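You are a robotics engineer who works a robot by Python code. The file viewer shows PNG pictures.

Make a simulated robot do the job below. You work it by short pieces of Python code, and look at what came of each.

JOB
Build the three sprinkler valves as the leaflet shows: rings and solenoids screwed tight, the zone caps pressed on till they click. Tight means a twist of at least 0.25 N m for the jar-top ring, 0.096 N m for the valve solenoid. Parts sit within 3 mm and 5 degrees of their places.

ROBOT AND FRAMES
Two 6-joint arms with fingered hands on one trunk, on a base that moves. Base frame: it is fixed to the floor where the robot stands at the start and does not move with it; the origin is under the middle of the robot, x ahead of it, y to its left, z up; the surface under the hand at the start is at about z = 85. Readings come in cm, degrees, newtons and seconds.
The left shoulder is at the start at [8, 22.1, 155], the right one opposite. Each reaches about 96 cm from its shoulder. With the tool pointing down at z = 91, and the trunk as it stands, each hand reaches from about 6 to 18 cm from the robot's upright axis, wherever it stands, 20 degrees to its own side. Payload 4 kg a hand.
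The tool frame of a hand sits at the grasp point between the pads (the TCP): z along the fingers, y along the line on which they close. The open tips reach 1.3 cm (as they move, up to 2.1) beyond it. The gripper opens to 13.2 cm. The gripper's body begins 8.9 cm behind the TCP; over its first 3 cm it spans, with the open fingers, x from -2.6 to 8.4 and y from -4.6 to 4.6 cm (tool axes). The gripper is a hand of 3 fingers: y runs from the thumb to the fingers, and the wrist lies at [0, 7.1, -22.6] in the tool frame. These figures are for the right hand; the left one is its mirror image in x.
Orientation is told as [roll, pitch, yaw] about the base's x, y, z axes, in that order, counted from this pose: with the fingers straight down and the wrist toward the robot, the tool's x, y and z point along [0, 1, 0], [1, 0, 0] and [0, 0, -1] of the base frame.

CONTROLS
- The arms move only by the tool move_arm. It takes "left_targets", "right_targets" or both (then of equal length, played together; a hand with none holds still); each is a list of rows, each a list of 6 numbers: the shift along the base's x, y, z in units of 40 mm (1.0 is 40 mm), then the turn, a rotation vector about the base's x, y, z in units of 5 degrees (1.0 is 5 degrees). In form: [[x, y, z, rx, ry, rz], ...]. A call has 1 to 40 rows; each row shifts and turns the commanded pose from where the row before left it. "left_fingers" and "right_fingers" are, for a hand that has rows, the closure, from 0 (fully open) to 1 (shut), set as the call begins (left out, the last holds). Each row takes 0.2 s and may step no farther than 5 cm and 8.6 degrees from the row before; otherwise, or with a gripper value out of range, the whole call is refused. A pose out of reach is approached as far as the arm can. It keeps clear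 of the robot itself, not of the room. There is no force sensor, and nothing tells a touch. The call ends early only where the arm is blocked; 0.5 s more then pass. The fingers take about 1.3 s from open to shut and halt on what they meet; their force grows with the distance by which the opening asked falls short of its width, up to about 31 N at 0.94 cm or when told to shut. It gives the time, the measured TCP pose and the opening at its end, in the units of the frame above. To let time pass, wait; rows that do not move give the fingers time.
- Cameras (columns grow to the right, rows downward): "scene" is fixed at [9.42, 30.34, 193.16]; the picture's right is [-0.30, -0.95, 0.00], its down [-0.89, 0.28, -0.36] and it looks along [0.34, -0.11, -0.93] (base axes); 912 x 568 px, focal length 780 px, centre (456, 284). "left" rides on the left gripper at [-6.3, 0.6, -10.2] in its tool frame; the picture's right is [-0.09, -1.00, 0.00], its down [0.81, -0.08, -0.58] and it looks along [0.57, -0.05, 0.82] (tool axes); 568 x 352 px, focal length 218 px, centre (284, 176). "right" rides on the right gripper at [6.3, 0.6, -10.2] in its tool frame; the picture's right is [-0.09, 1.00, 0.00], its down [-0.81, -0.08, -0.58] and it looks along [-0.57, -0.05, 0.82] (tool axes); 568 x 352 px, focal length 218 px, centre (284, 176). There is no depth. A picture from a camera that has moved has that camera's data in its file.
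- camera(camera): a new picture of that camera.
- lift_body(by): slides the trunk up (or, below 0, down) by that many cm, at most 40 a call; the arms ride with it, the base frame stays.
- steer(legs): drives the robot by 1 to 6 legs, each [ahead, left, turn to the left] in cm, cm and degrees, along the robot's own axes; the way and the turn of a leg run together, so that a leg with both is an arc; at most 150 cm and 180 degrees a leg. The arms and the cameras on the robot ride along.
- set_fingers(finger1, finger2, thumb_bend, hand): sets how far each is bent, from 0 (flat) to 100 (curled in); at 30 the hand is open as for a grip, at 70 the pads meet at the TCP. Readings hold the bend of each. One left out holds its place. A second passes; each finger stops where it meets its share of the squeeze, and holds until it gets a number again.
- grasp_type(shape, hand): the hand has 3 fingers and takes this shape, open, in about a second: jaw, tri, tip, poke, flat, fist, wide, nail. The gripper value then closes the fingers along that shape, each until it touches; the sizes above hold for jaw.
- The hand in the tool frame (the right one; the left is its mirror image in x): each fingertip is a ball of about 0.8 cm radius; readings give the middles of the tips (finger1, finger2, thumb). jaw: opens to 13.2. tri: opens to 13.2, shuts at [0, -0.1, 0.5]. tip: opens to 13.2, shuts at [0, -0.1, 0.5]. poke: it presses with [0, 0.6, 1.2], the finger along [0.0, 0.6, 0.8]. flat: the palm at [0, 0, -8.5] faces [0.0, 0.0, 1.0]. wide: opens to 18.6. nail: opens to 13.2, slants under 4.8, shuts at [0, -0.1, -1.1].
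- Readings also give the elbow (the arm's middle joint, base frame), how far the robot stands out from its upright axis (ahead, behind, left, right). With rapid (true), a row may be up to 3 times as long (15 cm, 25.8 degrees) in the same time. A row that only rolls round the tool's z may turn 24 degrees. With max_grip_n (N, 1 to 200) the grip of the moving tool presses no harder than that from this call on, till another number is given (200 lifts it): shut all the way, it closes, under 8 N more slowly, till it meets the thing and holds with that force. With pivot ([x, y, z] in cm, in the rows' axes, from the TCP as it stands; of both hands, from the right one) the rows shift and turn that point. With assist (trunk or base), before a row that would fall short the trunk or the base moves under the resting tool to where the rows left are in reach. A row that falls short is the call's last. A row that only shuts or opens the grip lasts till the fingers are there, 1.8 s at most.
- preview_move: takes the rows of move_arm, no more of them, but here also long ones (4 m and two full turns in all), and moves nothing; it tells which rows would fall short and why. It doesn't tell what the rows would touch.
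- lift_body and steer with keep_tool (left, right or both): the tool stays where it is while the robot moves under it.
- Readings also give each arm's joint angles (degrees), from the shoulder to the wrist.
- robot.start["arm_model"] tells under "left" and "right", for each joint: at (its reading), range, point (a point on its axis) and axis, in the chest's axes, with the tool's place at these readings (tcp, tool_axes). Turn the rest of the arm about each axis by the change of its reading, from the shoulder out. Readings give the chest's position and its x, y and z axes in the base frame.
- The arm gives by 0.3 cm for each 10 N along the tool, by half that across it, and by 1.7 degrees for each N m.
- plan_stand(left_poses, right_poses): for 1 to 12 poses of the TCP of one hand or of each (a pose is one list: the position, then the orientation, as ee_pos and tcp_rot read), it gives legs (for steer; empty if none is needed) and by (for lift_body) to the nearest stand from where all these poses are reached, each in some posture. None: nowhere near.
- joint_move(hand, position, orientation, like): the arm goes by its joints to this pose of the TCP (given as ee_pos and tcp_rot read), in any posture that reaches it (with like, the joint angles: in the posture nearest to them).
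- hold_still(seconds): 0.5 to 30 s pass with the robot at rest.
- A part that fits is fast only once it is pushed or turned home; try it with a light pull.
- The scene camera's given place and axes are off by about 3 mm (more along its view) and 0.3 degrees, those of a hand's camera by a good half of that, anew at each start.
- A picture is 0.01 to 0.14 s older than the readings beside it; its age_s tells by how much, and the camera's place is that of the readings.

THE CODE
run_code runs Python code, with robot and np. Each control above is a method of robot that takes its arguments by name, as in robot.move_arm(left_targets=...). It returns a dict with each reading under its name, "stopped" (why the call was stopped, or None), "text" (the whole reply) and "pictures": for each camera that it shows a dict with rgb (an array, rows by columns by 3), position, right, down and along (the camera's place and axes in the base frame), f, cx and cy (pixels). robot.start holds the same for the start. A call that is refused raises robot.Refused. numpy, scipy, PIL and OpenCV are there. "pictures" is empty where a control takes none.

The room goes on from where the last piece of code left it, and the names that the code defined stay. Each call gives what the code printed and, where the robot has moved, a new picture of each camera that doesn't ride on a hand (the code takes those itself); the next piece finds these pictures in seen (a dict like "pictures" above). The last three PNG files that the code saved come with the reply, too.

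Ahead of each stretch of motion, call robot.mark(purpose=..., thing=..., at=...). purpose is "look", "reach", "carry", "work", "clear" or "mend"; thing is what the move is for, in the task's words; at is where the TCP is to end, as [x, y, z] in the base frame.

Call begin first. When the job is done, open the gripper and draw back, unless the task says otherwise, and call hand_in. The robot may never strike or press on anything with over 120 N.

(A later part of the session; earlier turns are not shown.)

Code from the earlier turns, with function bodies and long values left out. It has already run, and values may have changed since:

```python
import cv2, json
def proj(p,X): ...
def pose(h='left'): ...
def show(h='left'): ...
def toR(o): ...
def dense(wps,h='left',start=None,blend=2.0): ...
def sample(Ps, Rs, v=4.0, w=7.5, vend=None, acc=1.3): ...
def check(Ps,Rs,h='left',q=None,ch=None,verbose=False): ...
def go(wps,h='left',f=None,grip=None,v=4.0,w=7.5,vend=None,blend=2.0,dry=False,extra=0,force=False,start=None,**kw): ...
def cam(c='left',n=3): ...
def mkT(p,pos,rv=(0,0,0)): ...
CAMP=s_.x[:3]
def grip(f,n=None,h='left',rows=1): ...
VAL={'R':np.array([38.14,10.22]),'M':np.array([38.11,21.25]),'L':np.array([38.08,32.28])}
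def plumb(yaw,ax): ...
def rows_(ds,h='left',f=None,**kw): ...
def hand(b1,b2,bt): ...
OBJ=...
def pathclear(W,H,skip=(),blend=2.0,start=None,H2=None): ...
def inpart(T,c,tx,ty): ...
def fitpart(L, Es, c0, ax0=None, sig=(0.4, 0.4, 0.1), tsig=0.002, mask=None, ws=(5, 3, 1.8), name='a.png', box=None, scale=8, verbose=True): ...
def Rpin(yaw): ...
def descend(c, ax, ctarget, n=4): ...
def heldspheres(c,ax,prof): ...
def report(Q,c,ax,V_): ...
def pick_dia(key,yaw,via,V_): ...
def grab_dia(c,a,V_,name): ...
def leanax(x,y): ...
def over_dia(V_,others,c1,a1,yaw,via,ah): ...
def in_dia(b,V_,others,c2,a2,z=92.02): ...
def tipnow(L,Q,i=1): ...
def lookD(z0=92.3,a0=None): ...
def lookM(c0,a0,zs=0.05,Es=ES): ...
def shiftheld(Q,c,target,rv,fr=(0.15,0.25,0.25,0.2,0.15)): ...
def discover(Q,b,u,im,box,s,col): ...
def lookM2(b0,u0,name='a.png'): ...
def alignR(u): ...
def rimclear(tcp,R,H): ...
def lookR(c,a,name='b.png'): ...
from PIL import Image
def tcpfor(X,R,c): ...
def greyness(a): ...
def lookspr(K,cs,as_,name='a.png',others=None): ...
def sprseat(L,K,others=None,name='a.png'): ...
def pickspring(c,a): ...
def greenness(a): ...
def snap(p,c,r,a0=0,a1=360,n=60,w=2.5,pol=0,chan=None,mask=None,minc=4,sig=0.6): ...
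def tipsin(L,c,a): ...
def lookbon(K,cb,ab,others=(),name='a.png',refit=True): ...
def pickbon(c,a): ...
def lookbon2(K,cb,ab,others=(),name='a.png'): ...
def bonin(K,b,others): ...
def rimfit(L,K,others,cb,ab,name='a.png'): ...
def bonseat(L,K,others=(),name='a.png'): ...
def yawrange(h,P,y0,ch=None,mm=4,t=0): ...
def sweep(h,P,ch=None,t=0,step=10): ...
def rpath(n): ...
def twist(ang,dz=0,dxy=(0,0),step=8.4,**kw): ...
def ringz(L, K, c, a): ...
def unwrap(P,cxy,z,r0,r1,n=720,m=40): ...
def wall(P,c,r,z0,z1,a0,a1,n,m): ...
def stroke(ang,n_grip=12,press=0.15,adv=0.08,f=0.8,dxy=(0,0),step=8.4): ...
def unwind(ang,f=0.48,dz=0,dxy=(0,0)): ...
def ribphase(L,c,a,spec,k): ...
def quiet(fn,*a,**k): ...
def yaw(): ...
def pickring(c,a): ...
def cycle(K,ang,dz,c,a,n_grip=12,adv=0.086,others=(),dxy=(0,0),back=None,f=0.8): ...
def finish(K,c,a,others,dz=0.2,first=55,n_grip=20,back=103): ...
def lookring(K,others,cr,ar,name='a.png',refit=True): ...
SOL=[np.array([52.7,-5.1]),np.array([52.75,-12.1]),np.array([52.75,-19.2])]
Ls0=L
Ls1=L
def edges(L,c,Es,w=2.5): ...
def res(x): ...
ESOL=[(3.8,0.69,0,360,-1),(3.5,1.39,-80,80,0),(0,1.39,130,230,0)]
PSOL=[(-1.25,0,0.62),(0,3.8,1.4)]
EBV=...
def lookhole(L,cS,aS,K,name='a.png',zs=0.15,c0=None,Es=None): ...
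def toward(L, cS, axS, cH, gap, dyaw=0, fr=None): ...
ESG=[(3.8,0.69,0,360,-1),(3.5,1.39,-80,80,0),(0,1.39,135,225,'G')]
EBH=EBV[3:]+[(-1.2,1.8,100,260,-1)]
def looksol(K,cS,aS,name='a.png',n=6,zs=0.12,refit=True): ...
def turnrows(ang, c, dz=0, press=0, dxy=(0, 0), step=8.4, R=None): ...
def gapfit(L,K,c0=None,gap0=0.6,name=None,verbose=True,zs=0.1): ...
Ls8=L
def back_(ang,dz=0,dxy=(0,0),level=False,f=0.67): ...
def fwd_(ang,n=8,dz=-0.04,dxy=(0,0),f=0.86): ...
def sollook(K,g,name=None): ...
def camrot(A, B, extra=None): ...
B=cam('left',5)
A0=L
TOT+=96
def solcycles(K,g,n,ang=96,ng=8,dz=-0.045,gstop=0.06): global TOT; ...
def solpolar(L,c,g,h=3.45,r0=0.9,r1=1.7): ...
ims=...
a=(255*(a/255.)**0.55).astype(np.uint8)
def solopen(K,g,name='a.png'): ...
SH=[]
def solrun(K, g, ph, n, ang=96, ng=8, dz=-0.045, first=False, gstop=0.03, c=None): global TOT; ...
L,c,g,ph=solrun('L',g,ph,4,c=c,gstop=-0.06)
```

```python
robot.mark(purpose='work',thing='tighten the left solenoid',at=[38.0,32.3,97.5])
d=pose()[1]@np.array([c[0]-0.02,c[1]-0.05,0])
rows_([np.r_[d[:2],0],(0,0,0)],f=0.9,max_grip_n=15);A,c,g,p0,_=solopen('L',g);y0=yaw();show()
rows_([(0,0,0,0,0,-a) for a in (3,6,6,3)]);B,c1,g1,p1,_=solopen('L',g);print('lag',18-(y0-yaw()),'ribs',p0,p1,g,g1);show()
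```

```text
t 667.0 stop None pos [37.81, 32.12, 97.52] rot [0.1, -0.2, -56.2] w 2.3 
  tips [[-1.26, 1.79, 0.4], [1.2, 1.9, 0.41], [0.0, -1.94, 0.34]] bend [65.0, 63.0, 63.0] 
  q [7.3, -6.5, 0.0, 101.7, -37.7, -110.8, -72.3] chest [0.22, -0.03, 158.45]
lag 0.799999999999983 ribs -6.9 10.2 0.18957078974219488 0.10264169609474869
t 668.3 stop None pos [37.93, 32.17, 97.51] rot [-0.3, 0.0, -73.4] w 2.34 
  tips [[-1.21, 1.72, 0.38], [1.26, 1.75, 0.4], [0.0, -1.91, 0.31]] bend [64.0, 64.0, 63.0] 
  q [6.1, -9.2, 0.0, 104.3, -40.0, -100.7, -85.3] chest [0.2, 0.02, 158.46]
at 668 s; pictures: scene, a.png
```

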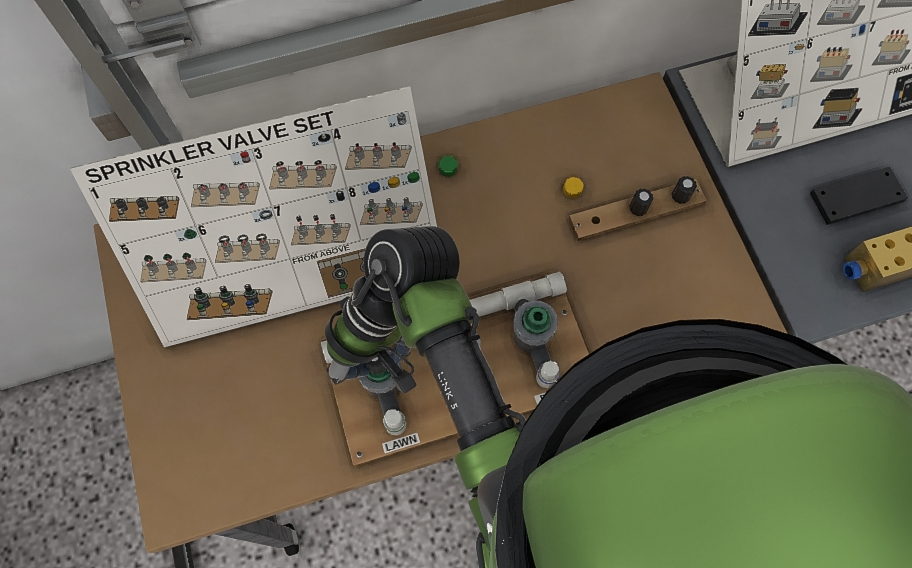

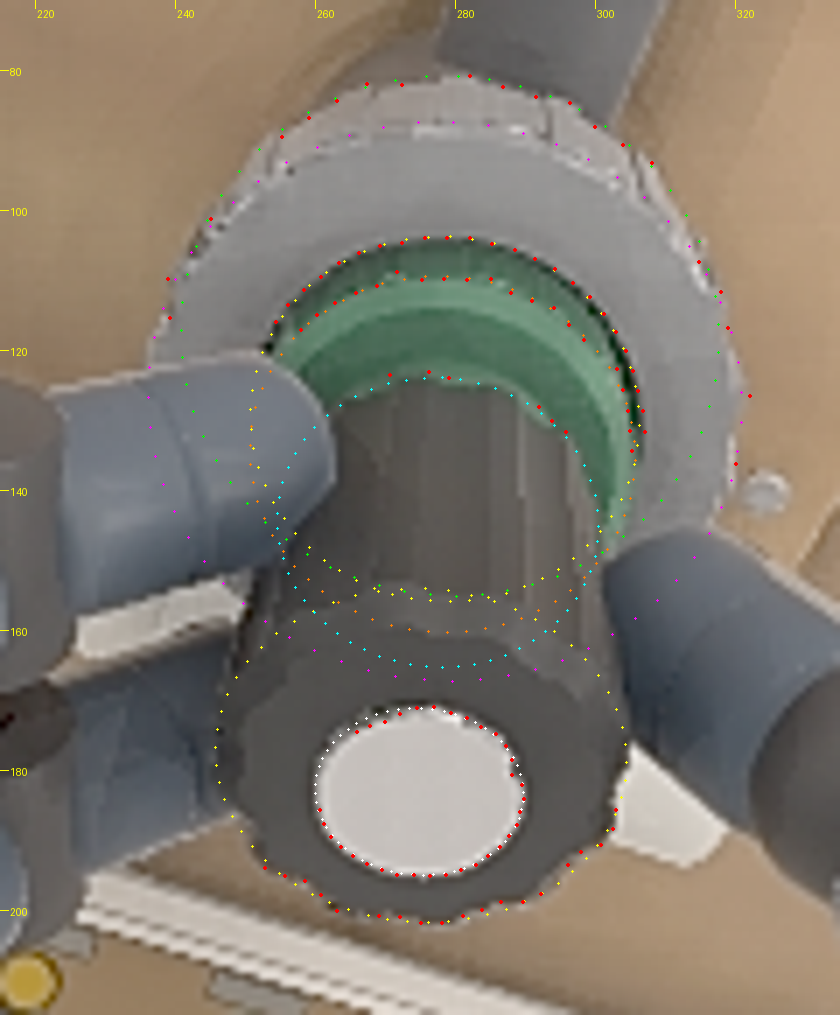

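```python
robot.mark(purpose='clear',thing='let go of the left solenoid',at=[38.0,32.3,102.0])
grip(0.56);C=cam('left',5);print(camrot(B,C),yaw())
OBJ['vL']=(OBJ['vL'][0],OBJ['vL'][1]+[(1.42,99.4)])
for l in (Ls0,Ls1):
    for s in SOL[1:]:
        c0=l['R'].T@(np.r_[s,86.4]-l['tcp']);fitpart(l,ESOL,c0,sig=(0.4,0.4,0.05),name=None)
p,R=pose()
Xs=np.array([52.6,-12.15,92.1])
W=[(np.r_[p[:2],102.3],R),(np.array([44,14,101.5]),toR(-118)),(np.array([51,-8,96.5]),toR(-163)),(Xs,toR(-172))]
pathclear(W,hand(52,52,52),blend=1.5);go(W,dry=True,blend=1.5)
print(yawrange('left',[52.7,-12.15,88.4],-172))
```

```text
(array([ 0.07, -0.13,  0.68]), array([0.  , 0.14, 0.  ]), 200, np.float64(0.1)) -74.1
base [6.16 3.35 5.61] lean [-0.11 -0.  ] n [30, 22, 16] rms 0.37 | world [ 52.64 -12.18  86.51]
base [12.28  6.83  5.69] lean [-0.12 -0.01] n [30, 16, 16] rms 0.7 | world [ 52.66 -19.21  86.44]
base [5.96 3.75 1.96] lean [-0.08  0.  ] n [30, 18, 11] rms 0.54 | world [ 52.57 -11.98  86.49]
base [12.89  7.45  2.06] lean [-0.1  0. ] n [0, 0, 8] rms 0.93 | world [ 52.8  -19.84  86.41]
closest ((1.05, 'vL', 43), array([ 39.7,  27.1, 102.1]))
[38.   32.18 98.83] [ -0.2   0.  -74.1] [   6.   -9.  106.  -40. -102.  -87.] 0.0
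[ 38.02  32.12 101.36] [ -0.2   0.  -74.1] [   6.   -9.  110.  -41. -105.  -90.] 0.0
[ 38.78  29.8  102.2 ] [ -0.17  -0.01 -79.84] [   1.   -9.  111.  -41. -106.  -92.] 0.0
[ 39.78  26.78 102.06] [ -0.14  -0.02 -87.14] [  -4.   -8.  111.  -41. -104.  -93.] 0.0
[ 40.78  23.76 101.93] [ -0.11  -0.02 -94.44] [  -9.   -8.  110.  -41. -103.  -94.] 0.0
[ 41.78  20.73 101.8 ] [  -0.07   -0.02 -101.74] [ -14.   -7.  109.  -41. -101.  -96.] 0.0
[ 42.78  17.71 101.66] [  -0.04   -0.01 -109.04] [-19.  -5. 107. -41. -99. -98.] 0.0
[ 43.77  14.68 101.52] [  -0.01   -0.   -116.34] [ -23.   -4.  105.  -40.  -97. -100.] 0.0
[ 44.88  11.24 100.87] [   0.      0.   -123.64] [ -27.   -1.  102.  -40.  -94. -102.] 0.0
[ 46.01   7.68 100.06] [   0.      0.   -130.94] [ -30.    1.   98.  -39.  -90. -104.] 0.0
[47.15  4.11 99.25] [   0.      0.   -138.24] [ -34.    4.   93.  -39.  -86. -106.] 0.0
[48.28  0.54 98.44] [   0.      0.   -145.53] [ -36.    8.   87.  -38.  -82. -108.] 0.0
[49.42 -3.03 97.63] [   0.      0.   -152.83] [ -39.   11.   81.  -37.  -77. -110.] 0.0
[50.51 -6.47 96.85] [   0.      0.   -159.88] [ -41.   15.   75.  -36.  -72. -113.] 0.0
[51.37 -8.97 95.47] [   0.      0.   -165.11] [ -42.   18.   68.  -36.  -66. -114.] 0.0
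[ 51.97 -10.52  93.83] [   0.      0.   -168.47] [ -42.   21.   61.  -36.  -61. -114.] 0.0
[ 52.38 -11.58  92.7 ] [   0.      0.   -170.76] [ -43.   24.   55.  -37.  -57. -114.] 0.0
[ 52.6  -12.15  92.1 ] [   0.    0. -172.] [ -43.   25.   52.  -37.  -55. -113.] 0.0
check (np.float64(9.5), np.float64(0.0), array([ -43.,   25.,   52.,  -37.,  -55., -113.])) 18 rows
every row is in reach
left fingertips at the last pose, as now bent (base frame): [[48.9, -11.5, 91.6], [49.2, -13.8, 91.6], [56.4, -11.6, 91.7]]
[(-208, [-39.0, 23.0, 48.0, -13.0, -32.0, -161.0]), (-152, [-44.0, 39.0, 21.0, -48.0, -56.0, -81.0])]
at 670 s; pictures: scene
```

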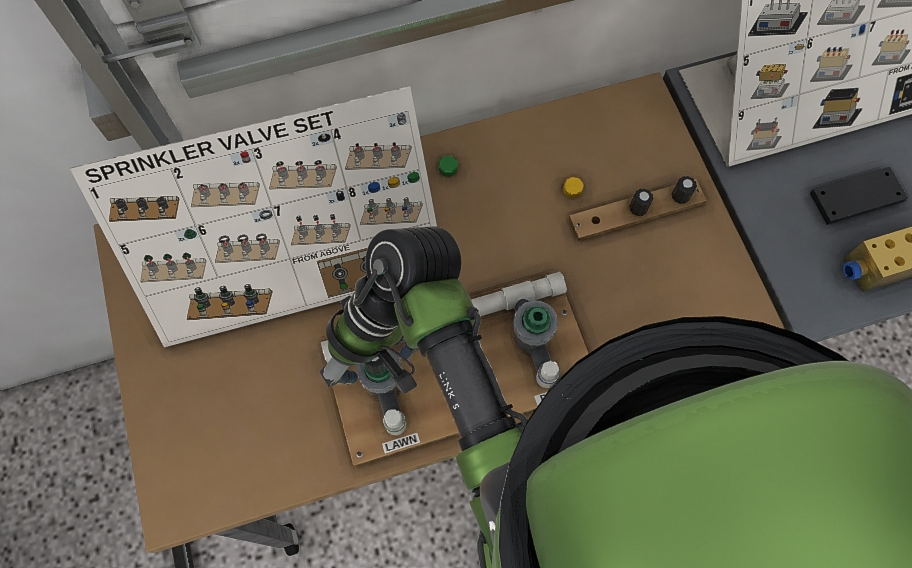

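```python
W[0]=(np.r_[p[:2],102.9],R);W[1]=(np.array([44,14,101.8]),toR(-118))
robot.mark(purpose='reach',thing='second solenoid',at=[52.7,-12.15,88.4])
go(W,blend=1.5,f=0.56);show()
L=cam('left',5);Lt0=L
c0=L['R'].T@(np.r_[52.64,-12.18,86.4]-L['tcp']);cS,aS=fitpart(L,ESOL,c0,sig=(0.4,0.4,0.1),name='a.png')
```

```text
t 673.9 stop None pos [52.61, -12.31, 92.18] rot [0.3, -0.2, -171.9] w 5.8 
  tips [[-1.19, 3.61, 0.49], [1.17, 3.57, 0.55], [0.01, -3.81, 0.38]] bend [53.0, 53.0, 52.0] 
  q [-43.1, 24.0, 0.0, 53.6, -36.9, -55.9, -113.4] chest [0.29, -0.17, 158.53]
base [-0.02 -0.13  5.68] lean [-0.31 -0.2 ] n [30, 26, 16] rms 0.37 | world [ 52.72 -12.3   86.5 ]
at 674 s; pictures: scene, a.png
```

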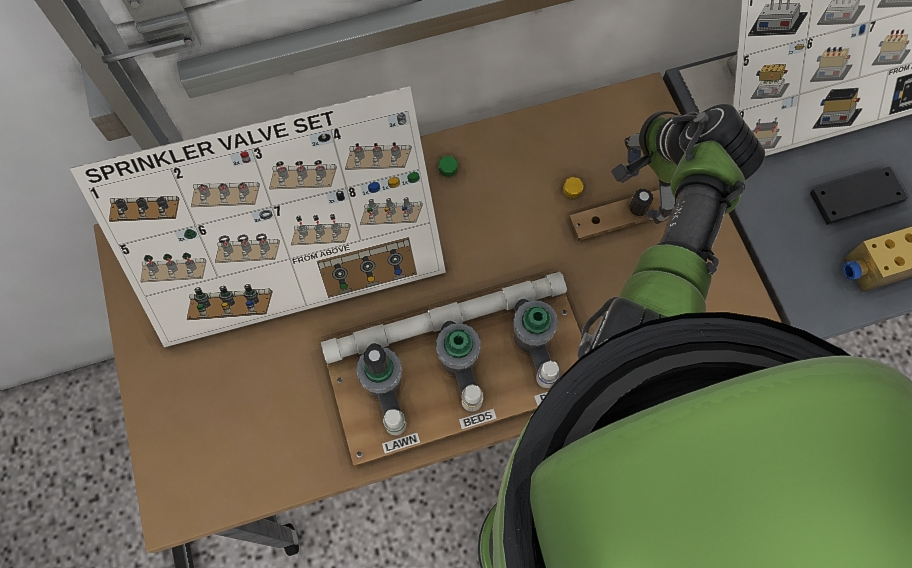

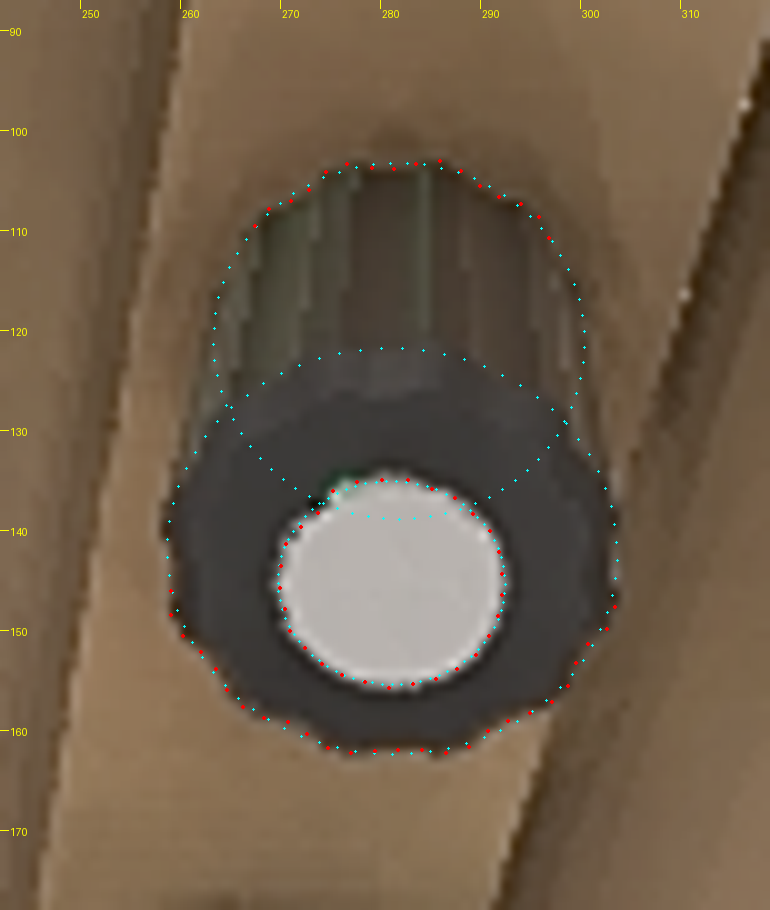

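```python
def grabsol(cS,ty=0.05):
    rs=descend(cS,None,[0,ty,2.0],4);rows_(rs,f=0.67,max_grip_n=8)
    L=cam('left',4);c,a=fitpart(L,ESOL,[0,0.13,2.0],sig=(0.4,0.4,0.1),name=None)
    d=L['R']@np.array([c[0],c[1]-0.12,0]);d=d if np.hypot(*d[:2])>0.09 else np.zeros(3)
    rows_([d,(0,0,0)],f=0.86);show()
    L=cam('left',5);c,a=fitpart(L,ESOL,[0,0.13,2.0],sig=(0.4,0.4,0.1),tsig=0.03,name='a.png');tipsin(L,c,a);return L,c,a
L,cS,aS=grabsol(cS);Lt2=L
```

```text
base [0.06 0.05 2.06] lean [-0.24 -0.21] n [30, 26, 16] rms 0.56 | world [ 52.62 -12.1   86.35]
t 677.1 stop None pos [52.71, -12.22, 88.55] rot [0.3, -0.2, -172.0] w 2.42 
  tips [[-1.19, 1.91, 0.51], [1.19, 2.0, 0.48], [-0.05, -1.87, 0.25]] bend [64.0, 63.0, 63.0] 
  q [-42.9, 28.0, 0.0, 40.7, -41.1, -48.8, -106.6] chest [0.31, -0.17, 158.53]
base [0.02 0.06 2.02] lean [-0.78 -2.81] n [29, 21, 11] rms 0.56 | world [ 52.65 -12.26  86.53]
tips r,h [(2.16, 1.59), (2.19, 1.65), (2.02, 1.68)]
at 677 s; pictures: scene, a.png
```

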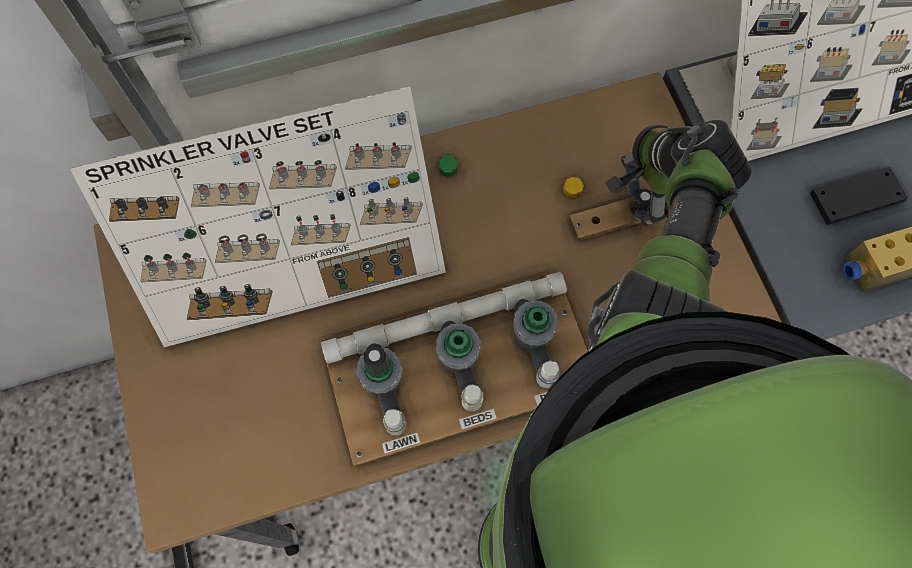

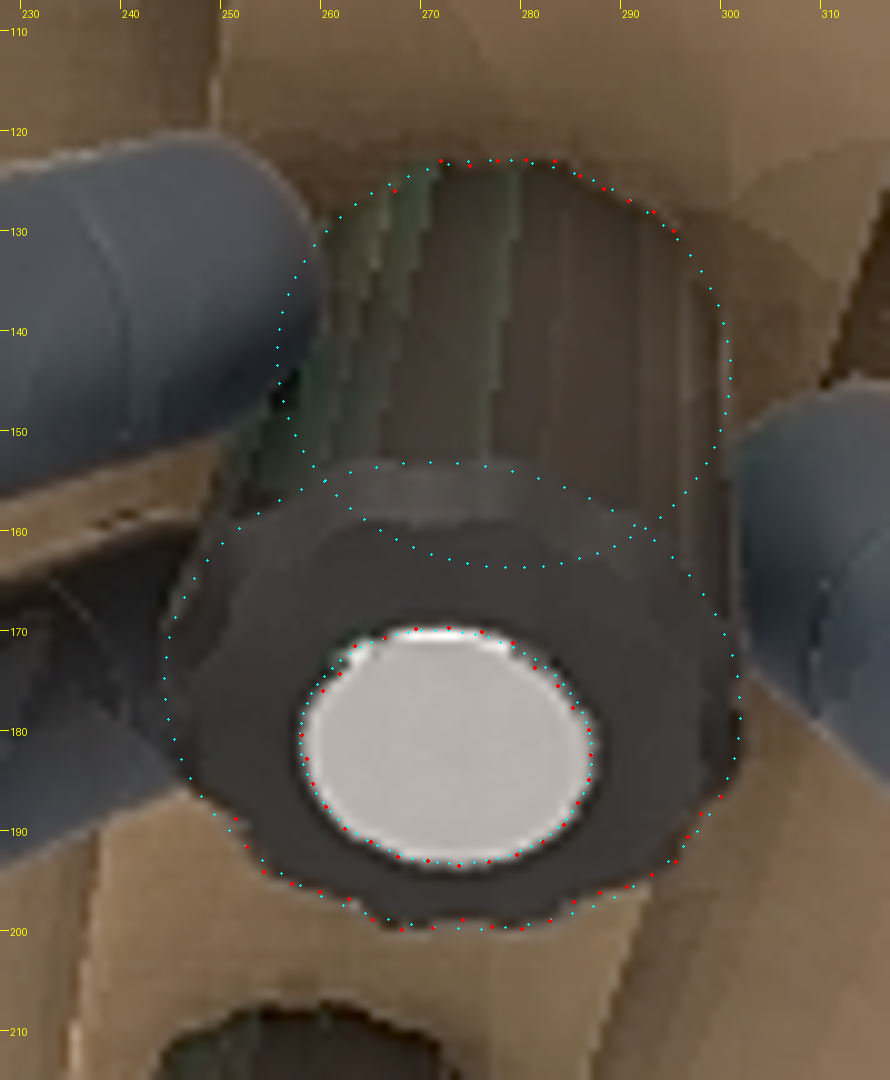

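```python
OBJ.pop('sol2',None)
p,R=pose();axS=np.array([-0.004,-0.04,1]);Rf=plumb(-81,axS);Xf=tcpfor([*VAL['M'],98.1],Rf,cS)-[0.08,0.05,0]
W=[(p+[0,0,5.2],R),(np.array([49.5,-4.5,98.8]),toR(-151)),(np.array([42,13,100.8]),toR(-105)),(Xf,Rf)]
H=np.vstack([hand(63,63,64),heldspheres(cS,aS,PSOL)]);pathclear(W[1:],H,start=(p+[0,0,5.2],R))
print(check(*sample(*dense(W,'left',None,1.5),v=3.6,w=7.5,vend=None)))
robot.mark(purpose='carry',thing='second solenoid to the middle valve',at=Xf.round(1).tolist())
go(W,blend=1.5,v=3.6);show()
L=cam('left',6);Lt3=L
cS,aS=fitpart(L,ESG,cS,ax0=aS,sig=(0.3,0.3,0.05),tsig=0.03,name='b.png');tipsin(L,cS,aS)
cH,aH=lookhole(L,cS,aS,'M',Es=EBV+[EBH[-1]],zs=0.1)
```

```text
closest ((1.22, 'vM', 78), array([ 38. ,  21.2, 100.1]))
(np.float64(4.7), np.float64(0.01), array([ -12.,  -10.,  110.,  -38., -110.,  -79.]))
t 681.6 stop None pos [38.02, 21.56, 99.98] rot [-0.1, -2.0, -80.9] w 2.43 
  tips [[-1.19, 1.91, 0.51], [1.19, 2.0, 0.48], [-0.05, -1.87, 0.25]] bend [64.0, 63.0, 63.0] 
  q [-12.5, -9.9, 0.0, 109.3, -37.8, -110.6, -78.6] chest [0.1, 0.09, 158.48]
base [-0.01  0.1   2.02] lean [-1.16 -2.12] n [30, 18, 13] rms 0.44 | world [38.03 21.39 97.97]
tips r,h [(2.14, 1.55), (2.18, 1.63), (2.03, 1.69)]
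base [-0.09  0.03  4.41] lean [ 0.68 -1.97] n [8, 6, 6, 28, 11, 6, 13, 26] rms 0.46 | world [37.95 21.36 95.58]
hole top [-0.09  0.03  4.41] gap 2.39 hole - stub tip (tool xy) [-0.07 -0.03]
at 682 s; pictures: scene, b.png, a.png
```

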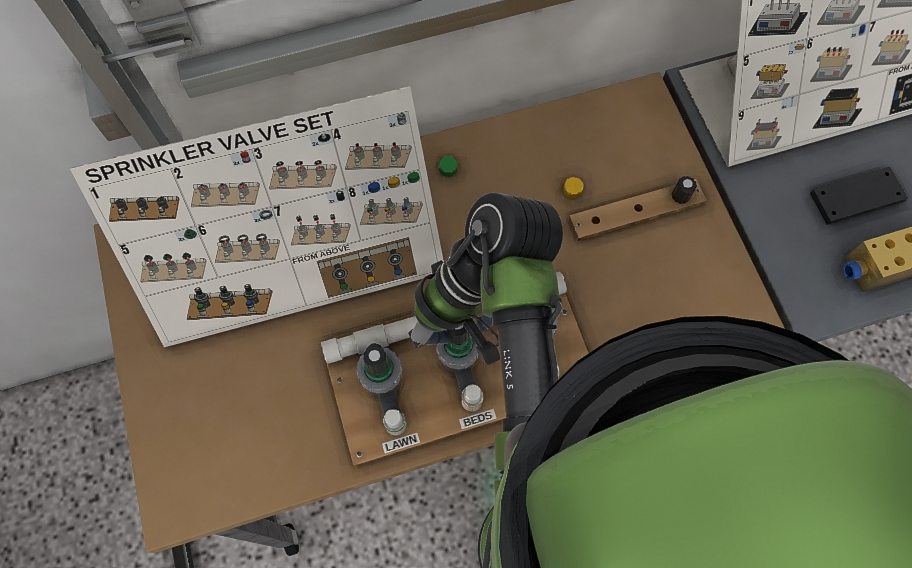

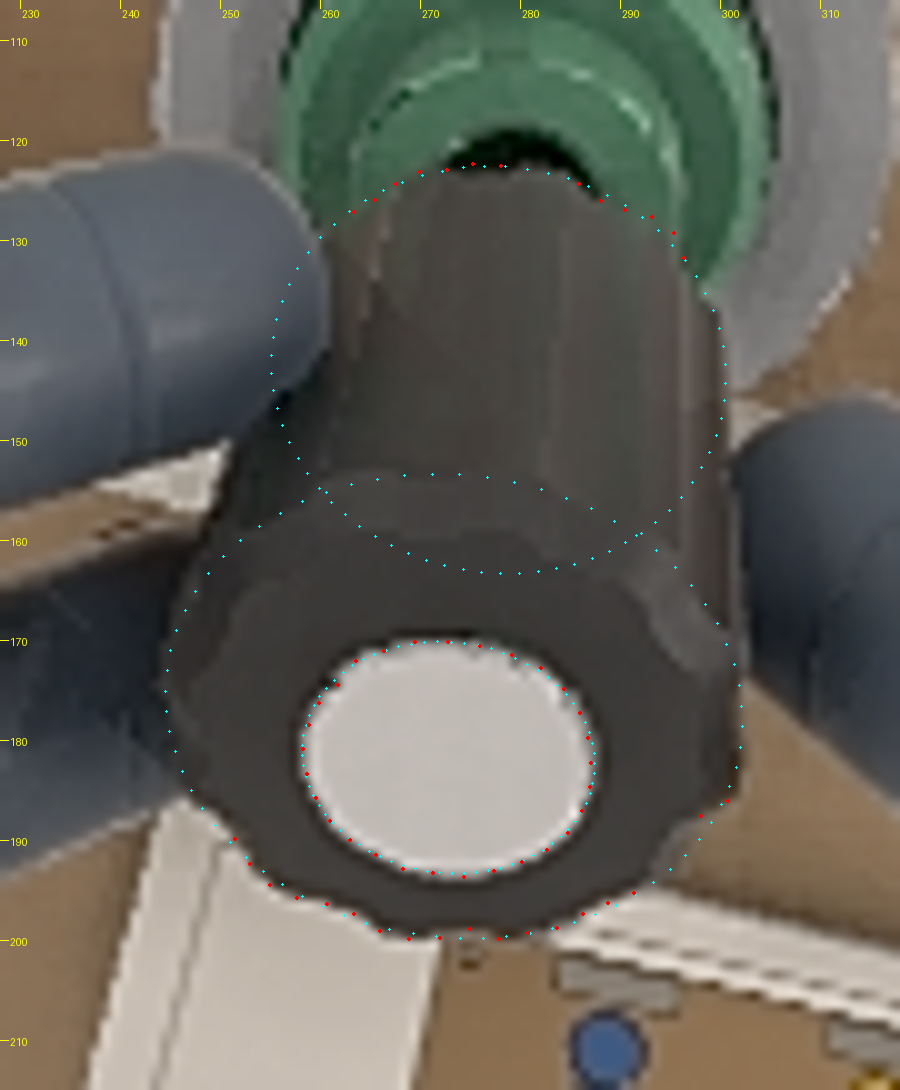

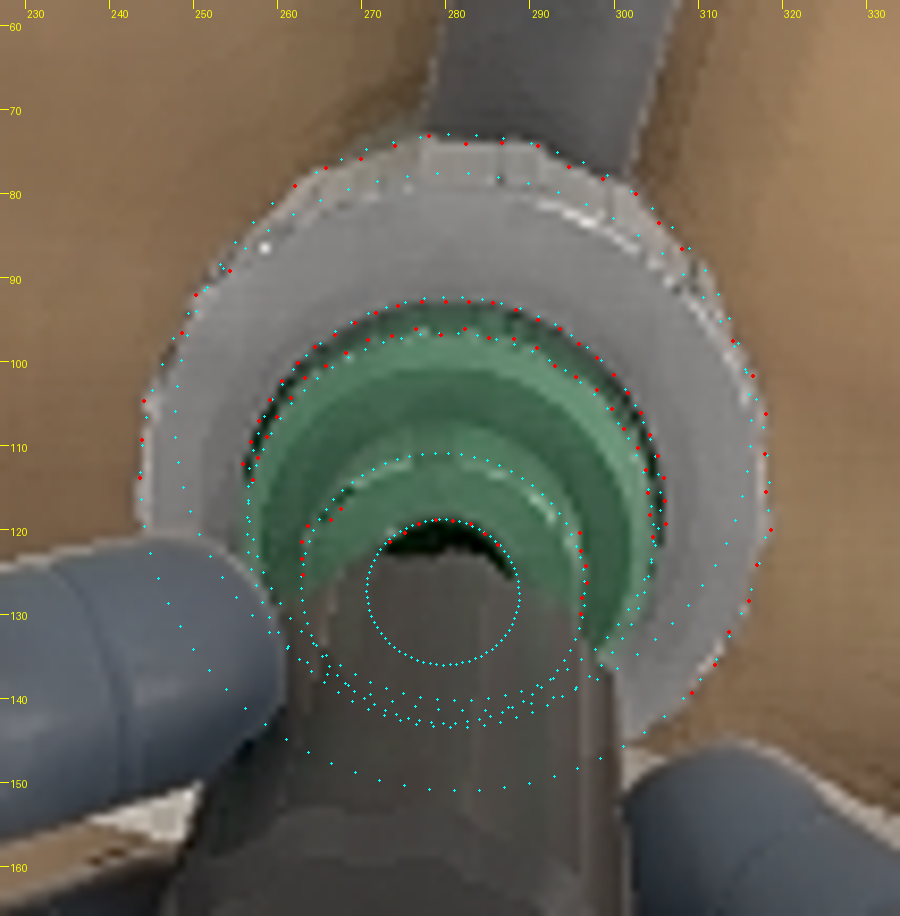

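```python
robot.mark(purpose='carry',thing='second solenoid into the middle bonnet',at=[38.0,21.3,98.2])
rs=toward(L,cS,None,cH,1.2,dyaw=4);print(np.round(rs,2))
rows_(rs);show()
L,c_,a_,cH=looksol('M',cS,aS,refit=False,zs=0.08);Lt4=L
```

```text
[[-0.06 -0.   -0.48 -0.    0.    2.4 ]
 [-0.04 -0.   -0.5  -0.    0.    1.6 ]
 [-0.   -0.   -0.21 -0.    0.    0.  ]]
t 682.6 stop None pos [38.07, 21.31, 98.86] rot [0.2, -2.0, -77.1] w 2.43 
  tips [[-1.19, 1.91, 0.51], [1.19, 2.0, 0.48], [-0.05, -1.87, 0.25]] bend [64.0, 63.0, 63.0] 
  q [-12.4, -9.6, 0.0, 107.2, -36.7, -111.2, -74.0] chest [0.11, 0.09, 158.48]
base [-0.   -0.01  3.28] lean [ 0.03 -2.  ] n [28, 8, 4, 12, 23] rms 0.5 | world [38.1  21.21 95.58]
hole top [-0.   -0.01  3.28] gap 1.26 hole - stub tip (tool xy) [ 0.03 -0.07]
at 683 s; pictures: scene, a.png
```

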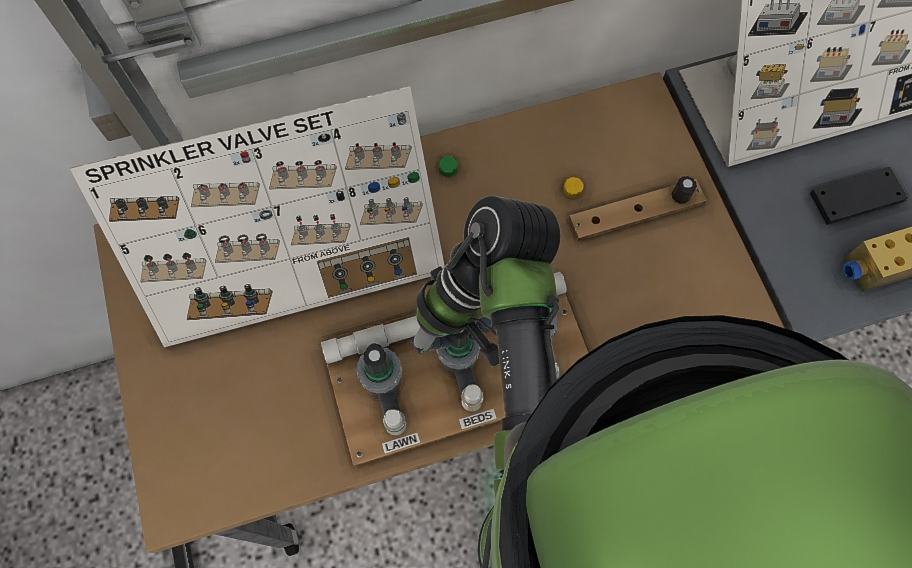

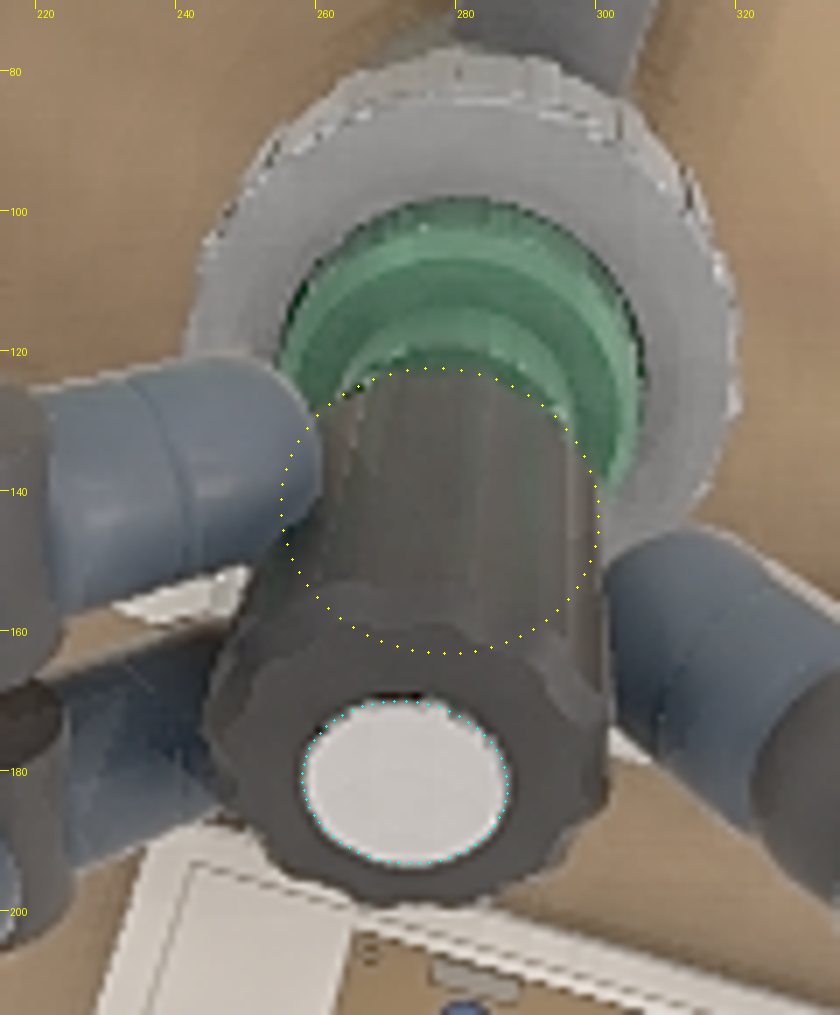

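```python
d=pose()[1]@np.array([0.03,-0.055,0])
rows_([np.r_[d[:2],-0.15],(0,0,-0.3),(0,0,-0.17)]);L=cam('left',5);c,g,dn=gapfit(L,'M',gap0=0.75,name='b.png');show()
assert g<0.92
robot.mark(purpose='work',thing='screw the middle solenoid in',at=[38.05,21.3,97.6])
rows_(turnrows(-94,[c[0],c[1],c[2]],dz=-0.06));TOT=94;show()
L=cam('left',5);c,g,dn=gapfit(L,'M',gap0=0.72,name='a.png')
```

```text
hole [0.02 0.01 2.8 ] gap 0.73 disc off [0. 0.] rms 0.51
t 683.4 stop None pos [38.01, 21.21, 98.26] rot [0.3, -2.0, -77.1] w 2.25 
  tips [[-1.18, 1.71, 0.52], [1.23, 1.9, 0.48], [-0.01, -1.87, 0.4]] bend [64.0, 63.0, 63.0] 
  q [-12.3, -9.6, 0.0, 106.2, -36.5, -110.4, -73.5] chest [-0.02, -0.12, 158.51]
t 686.6 stop None pos [38.27, 21.41, 98.29] rot [0.1, -2.0, -170.7] w 2.2 
  tips [[-1.18, 1.71, 0.52], [1.23, 1.9, 0.48], [-0.01, -1.87, 0.4]] bend [64.0, 63.0, 63.0] 
  q [-4.0, -21.8, 0.0, 116.1, -9.6, -57.3, -164.2] chest [-0.04, -0.14, 158.5]
hole [0.05 0.02 2.73] gap 0.697 disc off [-0.   -0.01] rms 0.48
at 687 s; pictures: scene, b.png, a.png
```

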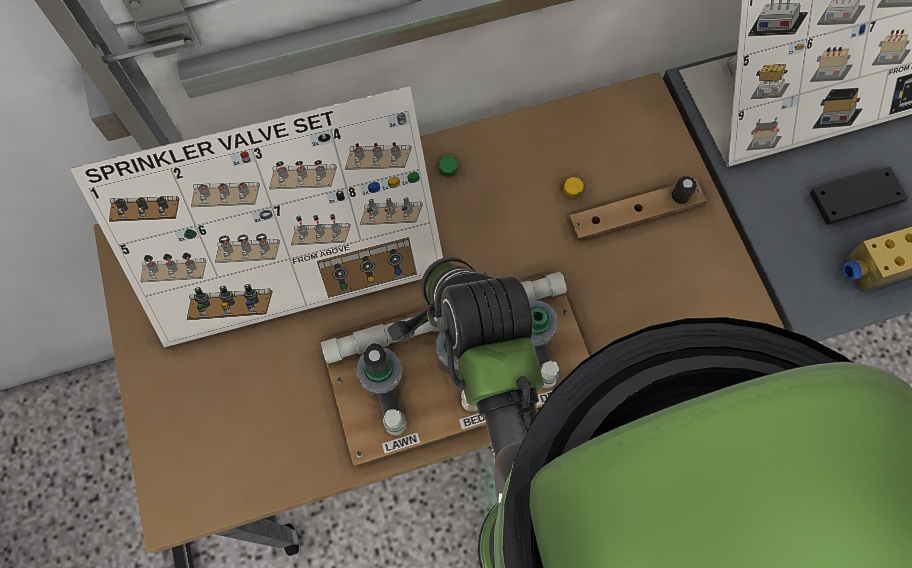

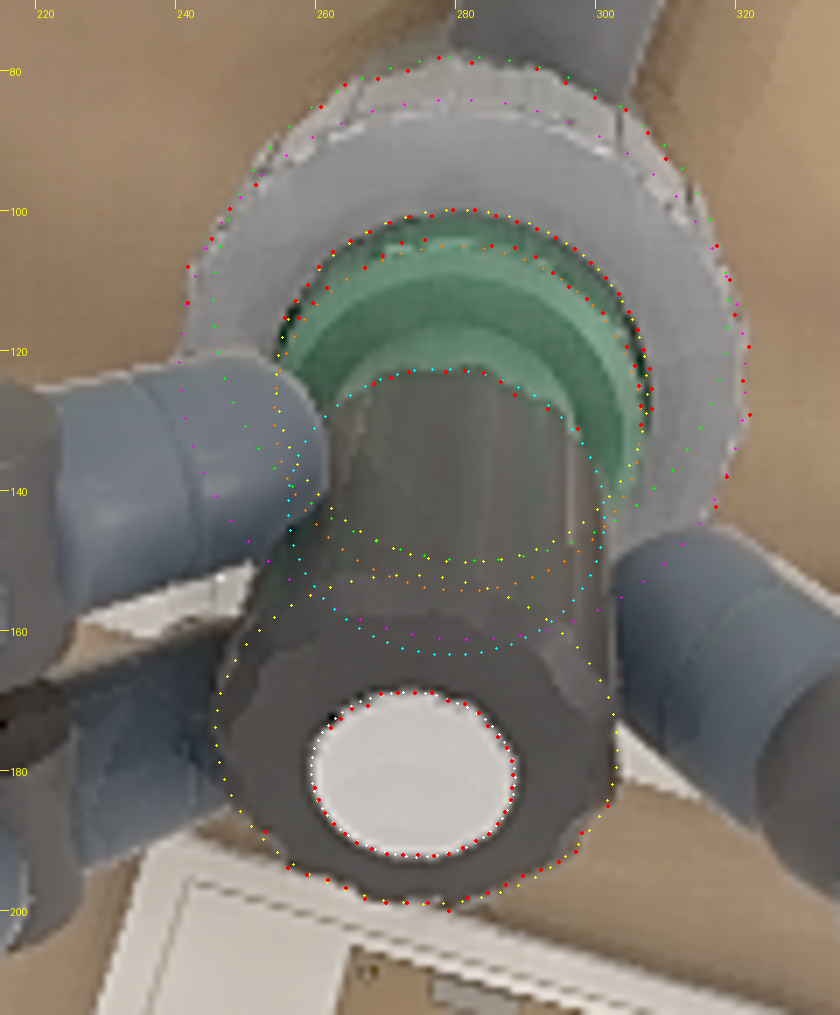

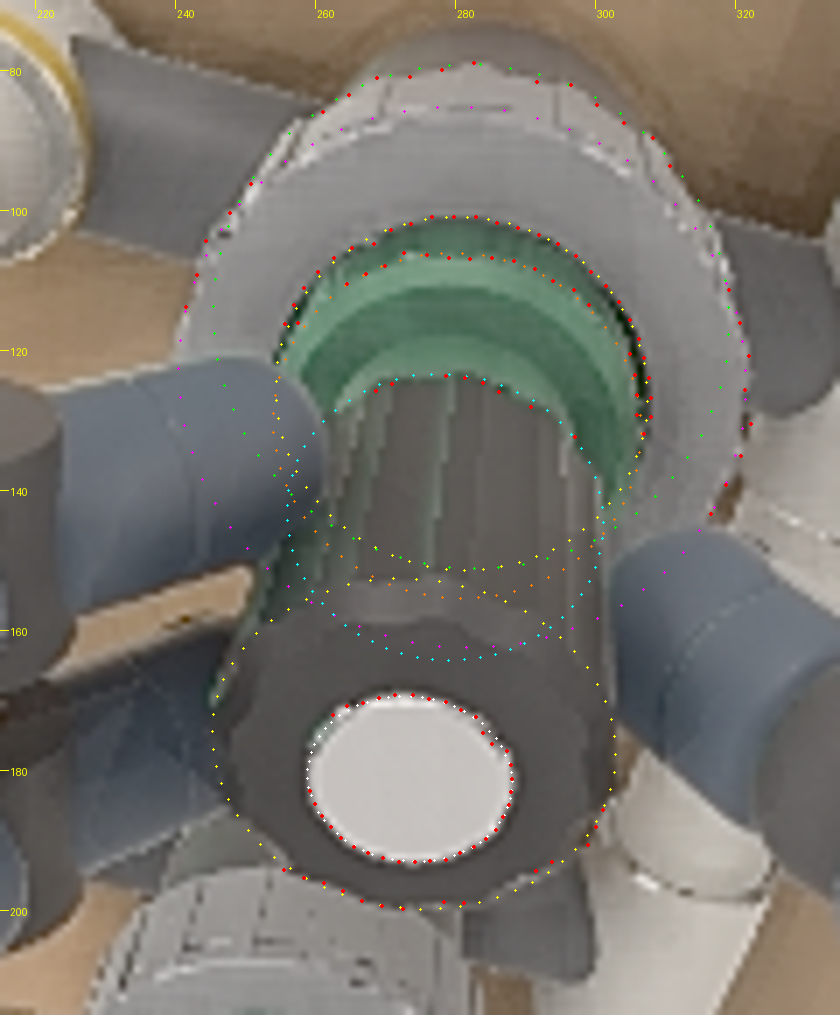

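```python
back_(94.5,dz=-0.12,level=True);L,c,g,ph,amp=solopen('M',0.7);print(c,g,ph,amp,yaw());show()
L,c,g,ph=solrun('M',g,ph,5,c=c,dz=-0.05)
```

```text
[-0.2   0.14  2.58] 0.6665495009174185 -10.0 0.036 -76.40000000000002
t 688.5 stop None pos [38.14, 21.44, 98.1] rot [0.3, 0.0, -76.4] w 4.37 
  tips [[-1.22, 2.94, 0.49], [1.21, 3.03, 0.54], [-0.14, -3.14, 0.44]] bend [57.0, 57.0, 57.0] 
  q [-13.4, -8.8, 0.0, 104.8, -38.1, -111.5, -72.4] chest [0.2, -0.09, 158.52]
190 gap 0.66 ribs -10.4 0.031 short by 3.6 axis [0.01 0.03 2.56] yaw -76.3
at 694 s; pictures: scene, a.png
```

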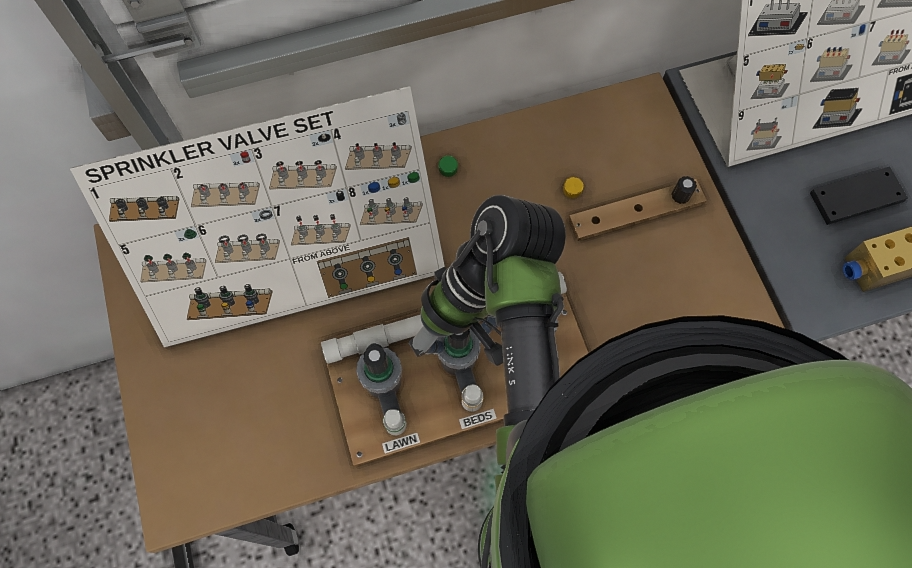

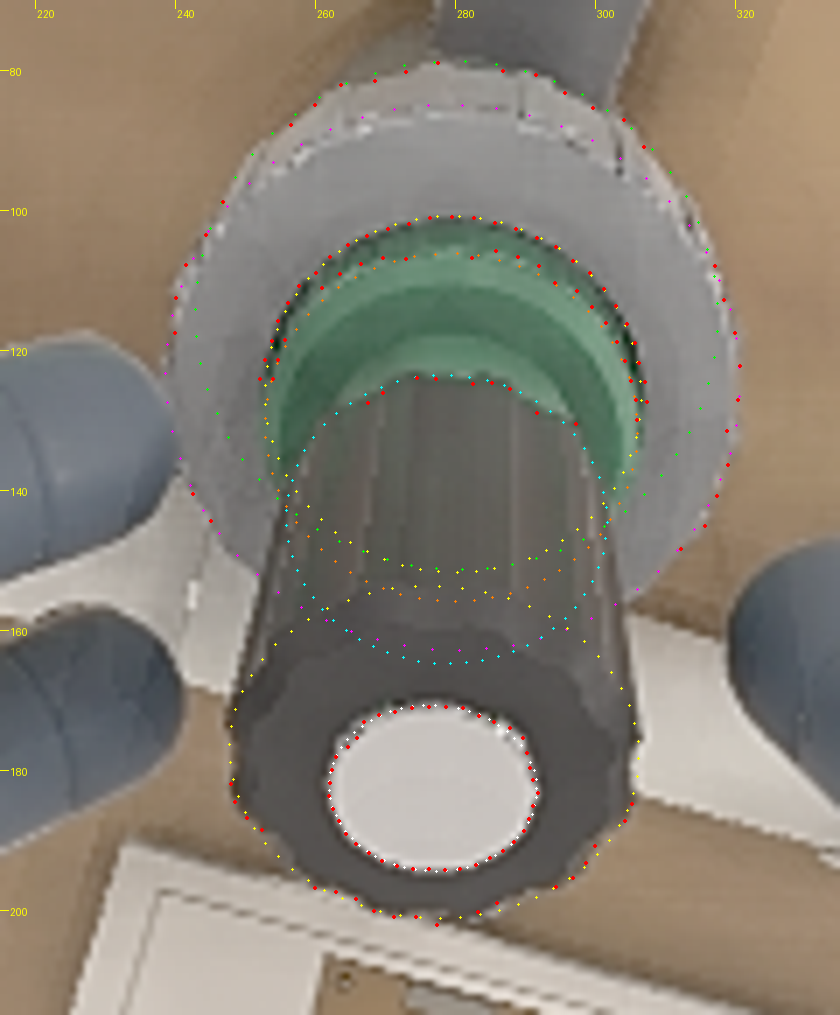

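```python
L,c,g,ph=solrun('M',g,ph,5,c=c,dz=-0.05)
```

```text
286 gap 0.61 ribs 14.2 0.029 short by -1.4 axis [0.03 0.1  2.5 ] yaw -76.3
382 gap 0.49 ribs 7.7 0.03 short by -2.5 axis [-0.   -0.    2.38] yaw -76.3
478 gap 0.42 ribs 5.7 0.037 short by 2.0 axis [-0.03 -0.01  2.36] yaw -76.0
574 gap 0.4 ribs 1.4 0.033 short by -0.3 axis [-0.06  0.02  2.25] yaw -76.3
670 gap 0.32 ribs -0.8 0.037 short by 1.8 axis [-0.08  0.04  2.23] yaw -76.4
at 724 s; pictures: scene, a.png
```

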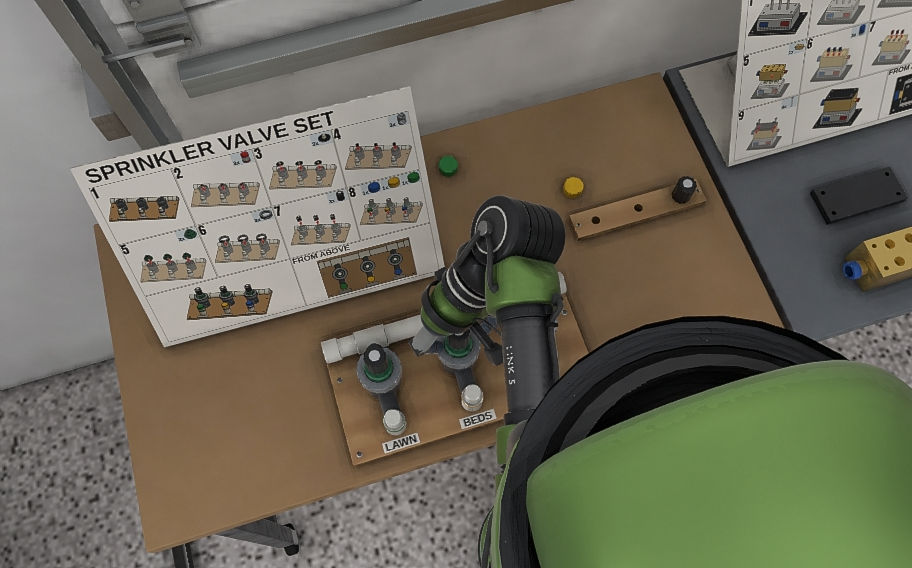

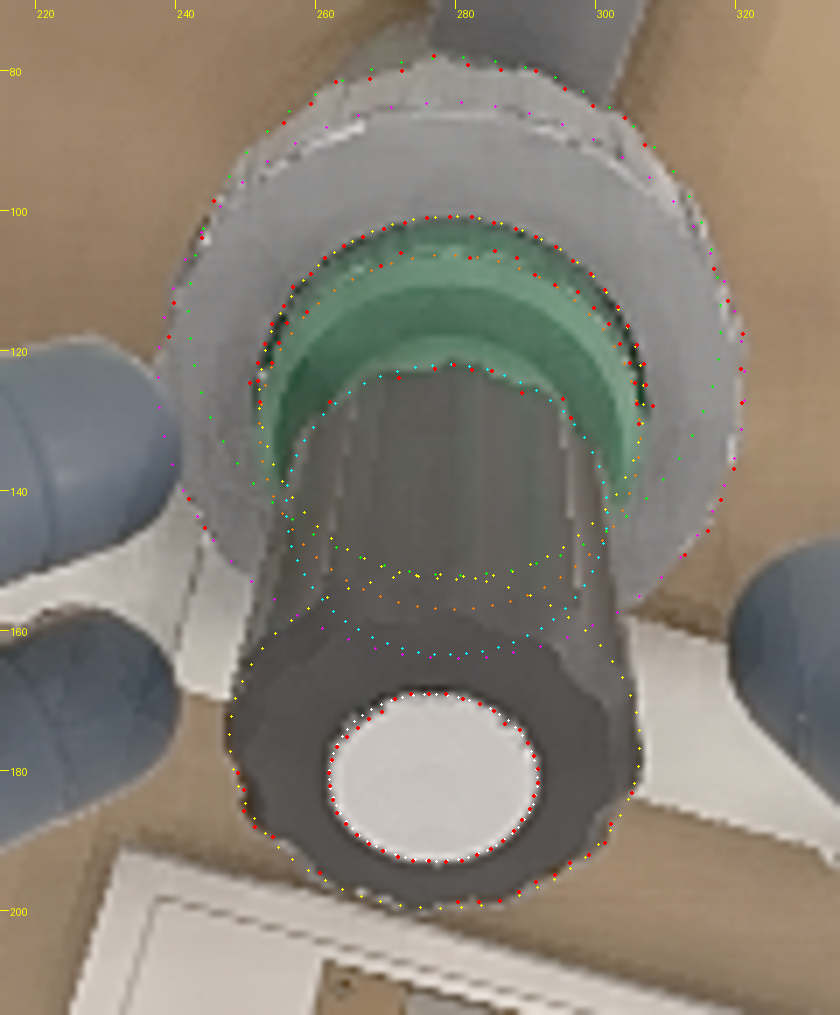

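```python
L,c,g,ph=solrun('M',g,ph,4,c=c,dz=-0.05)
```

```text
766 gap 0.32 ribs -5.1 0.043 short by -0.3 axis [-0.05  0.02  2.26] yaw -76.3
862 gap 0.28 ribs -6.0 0.039 short by 3.1 axis [-0.01  0.01  2.2 ] yaw -76.4
958 gap 0.17 ribs -9.3 0.052 short by 0.7 axis [-0.05  0.03  1.99] yaw -76.4
1054 gap 0.1 ribs 13.6 0.048 short by -3.1 axis [-0.11  0.02  2.01] yaw -76.3
at 747 s; pictures: scene, a.png
```

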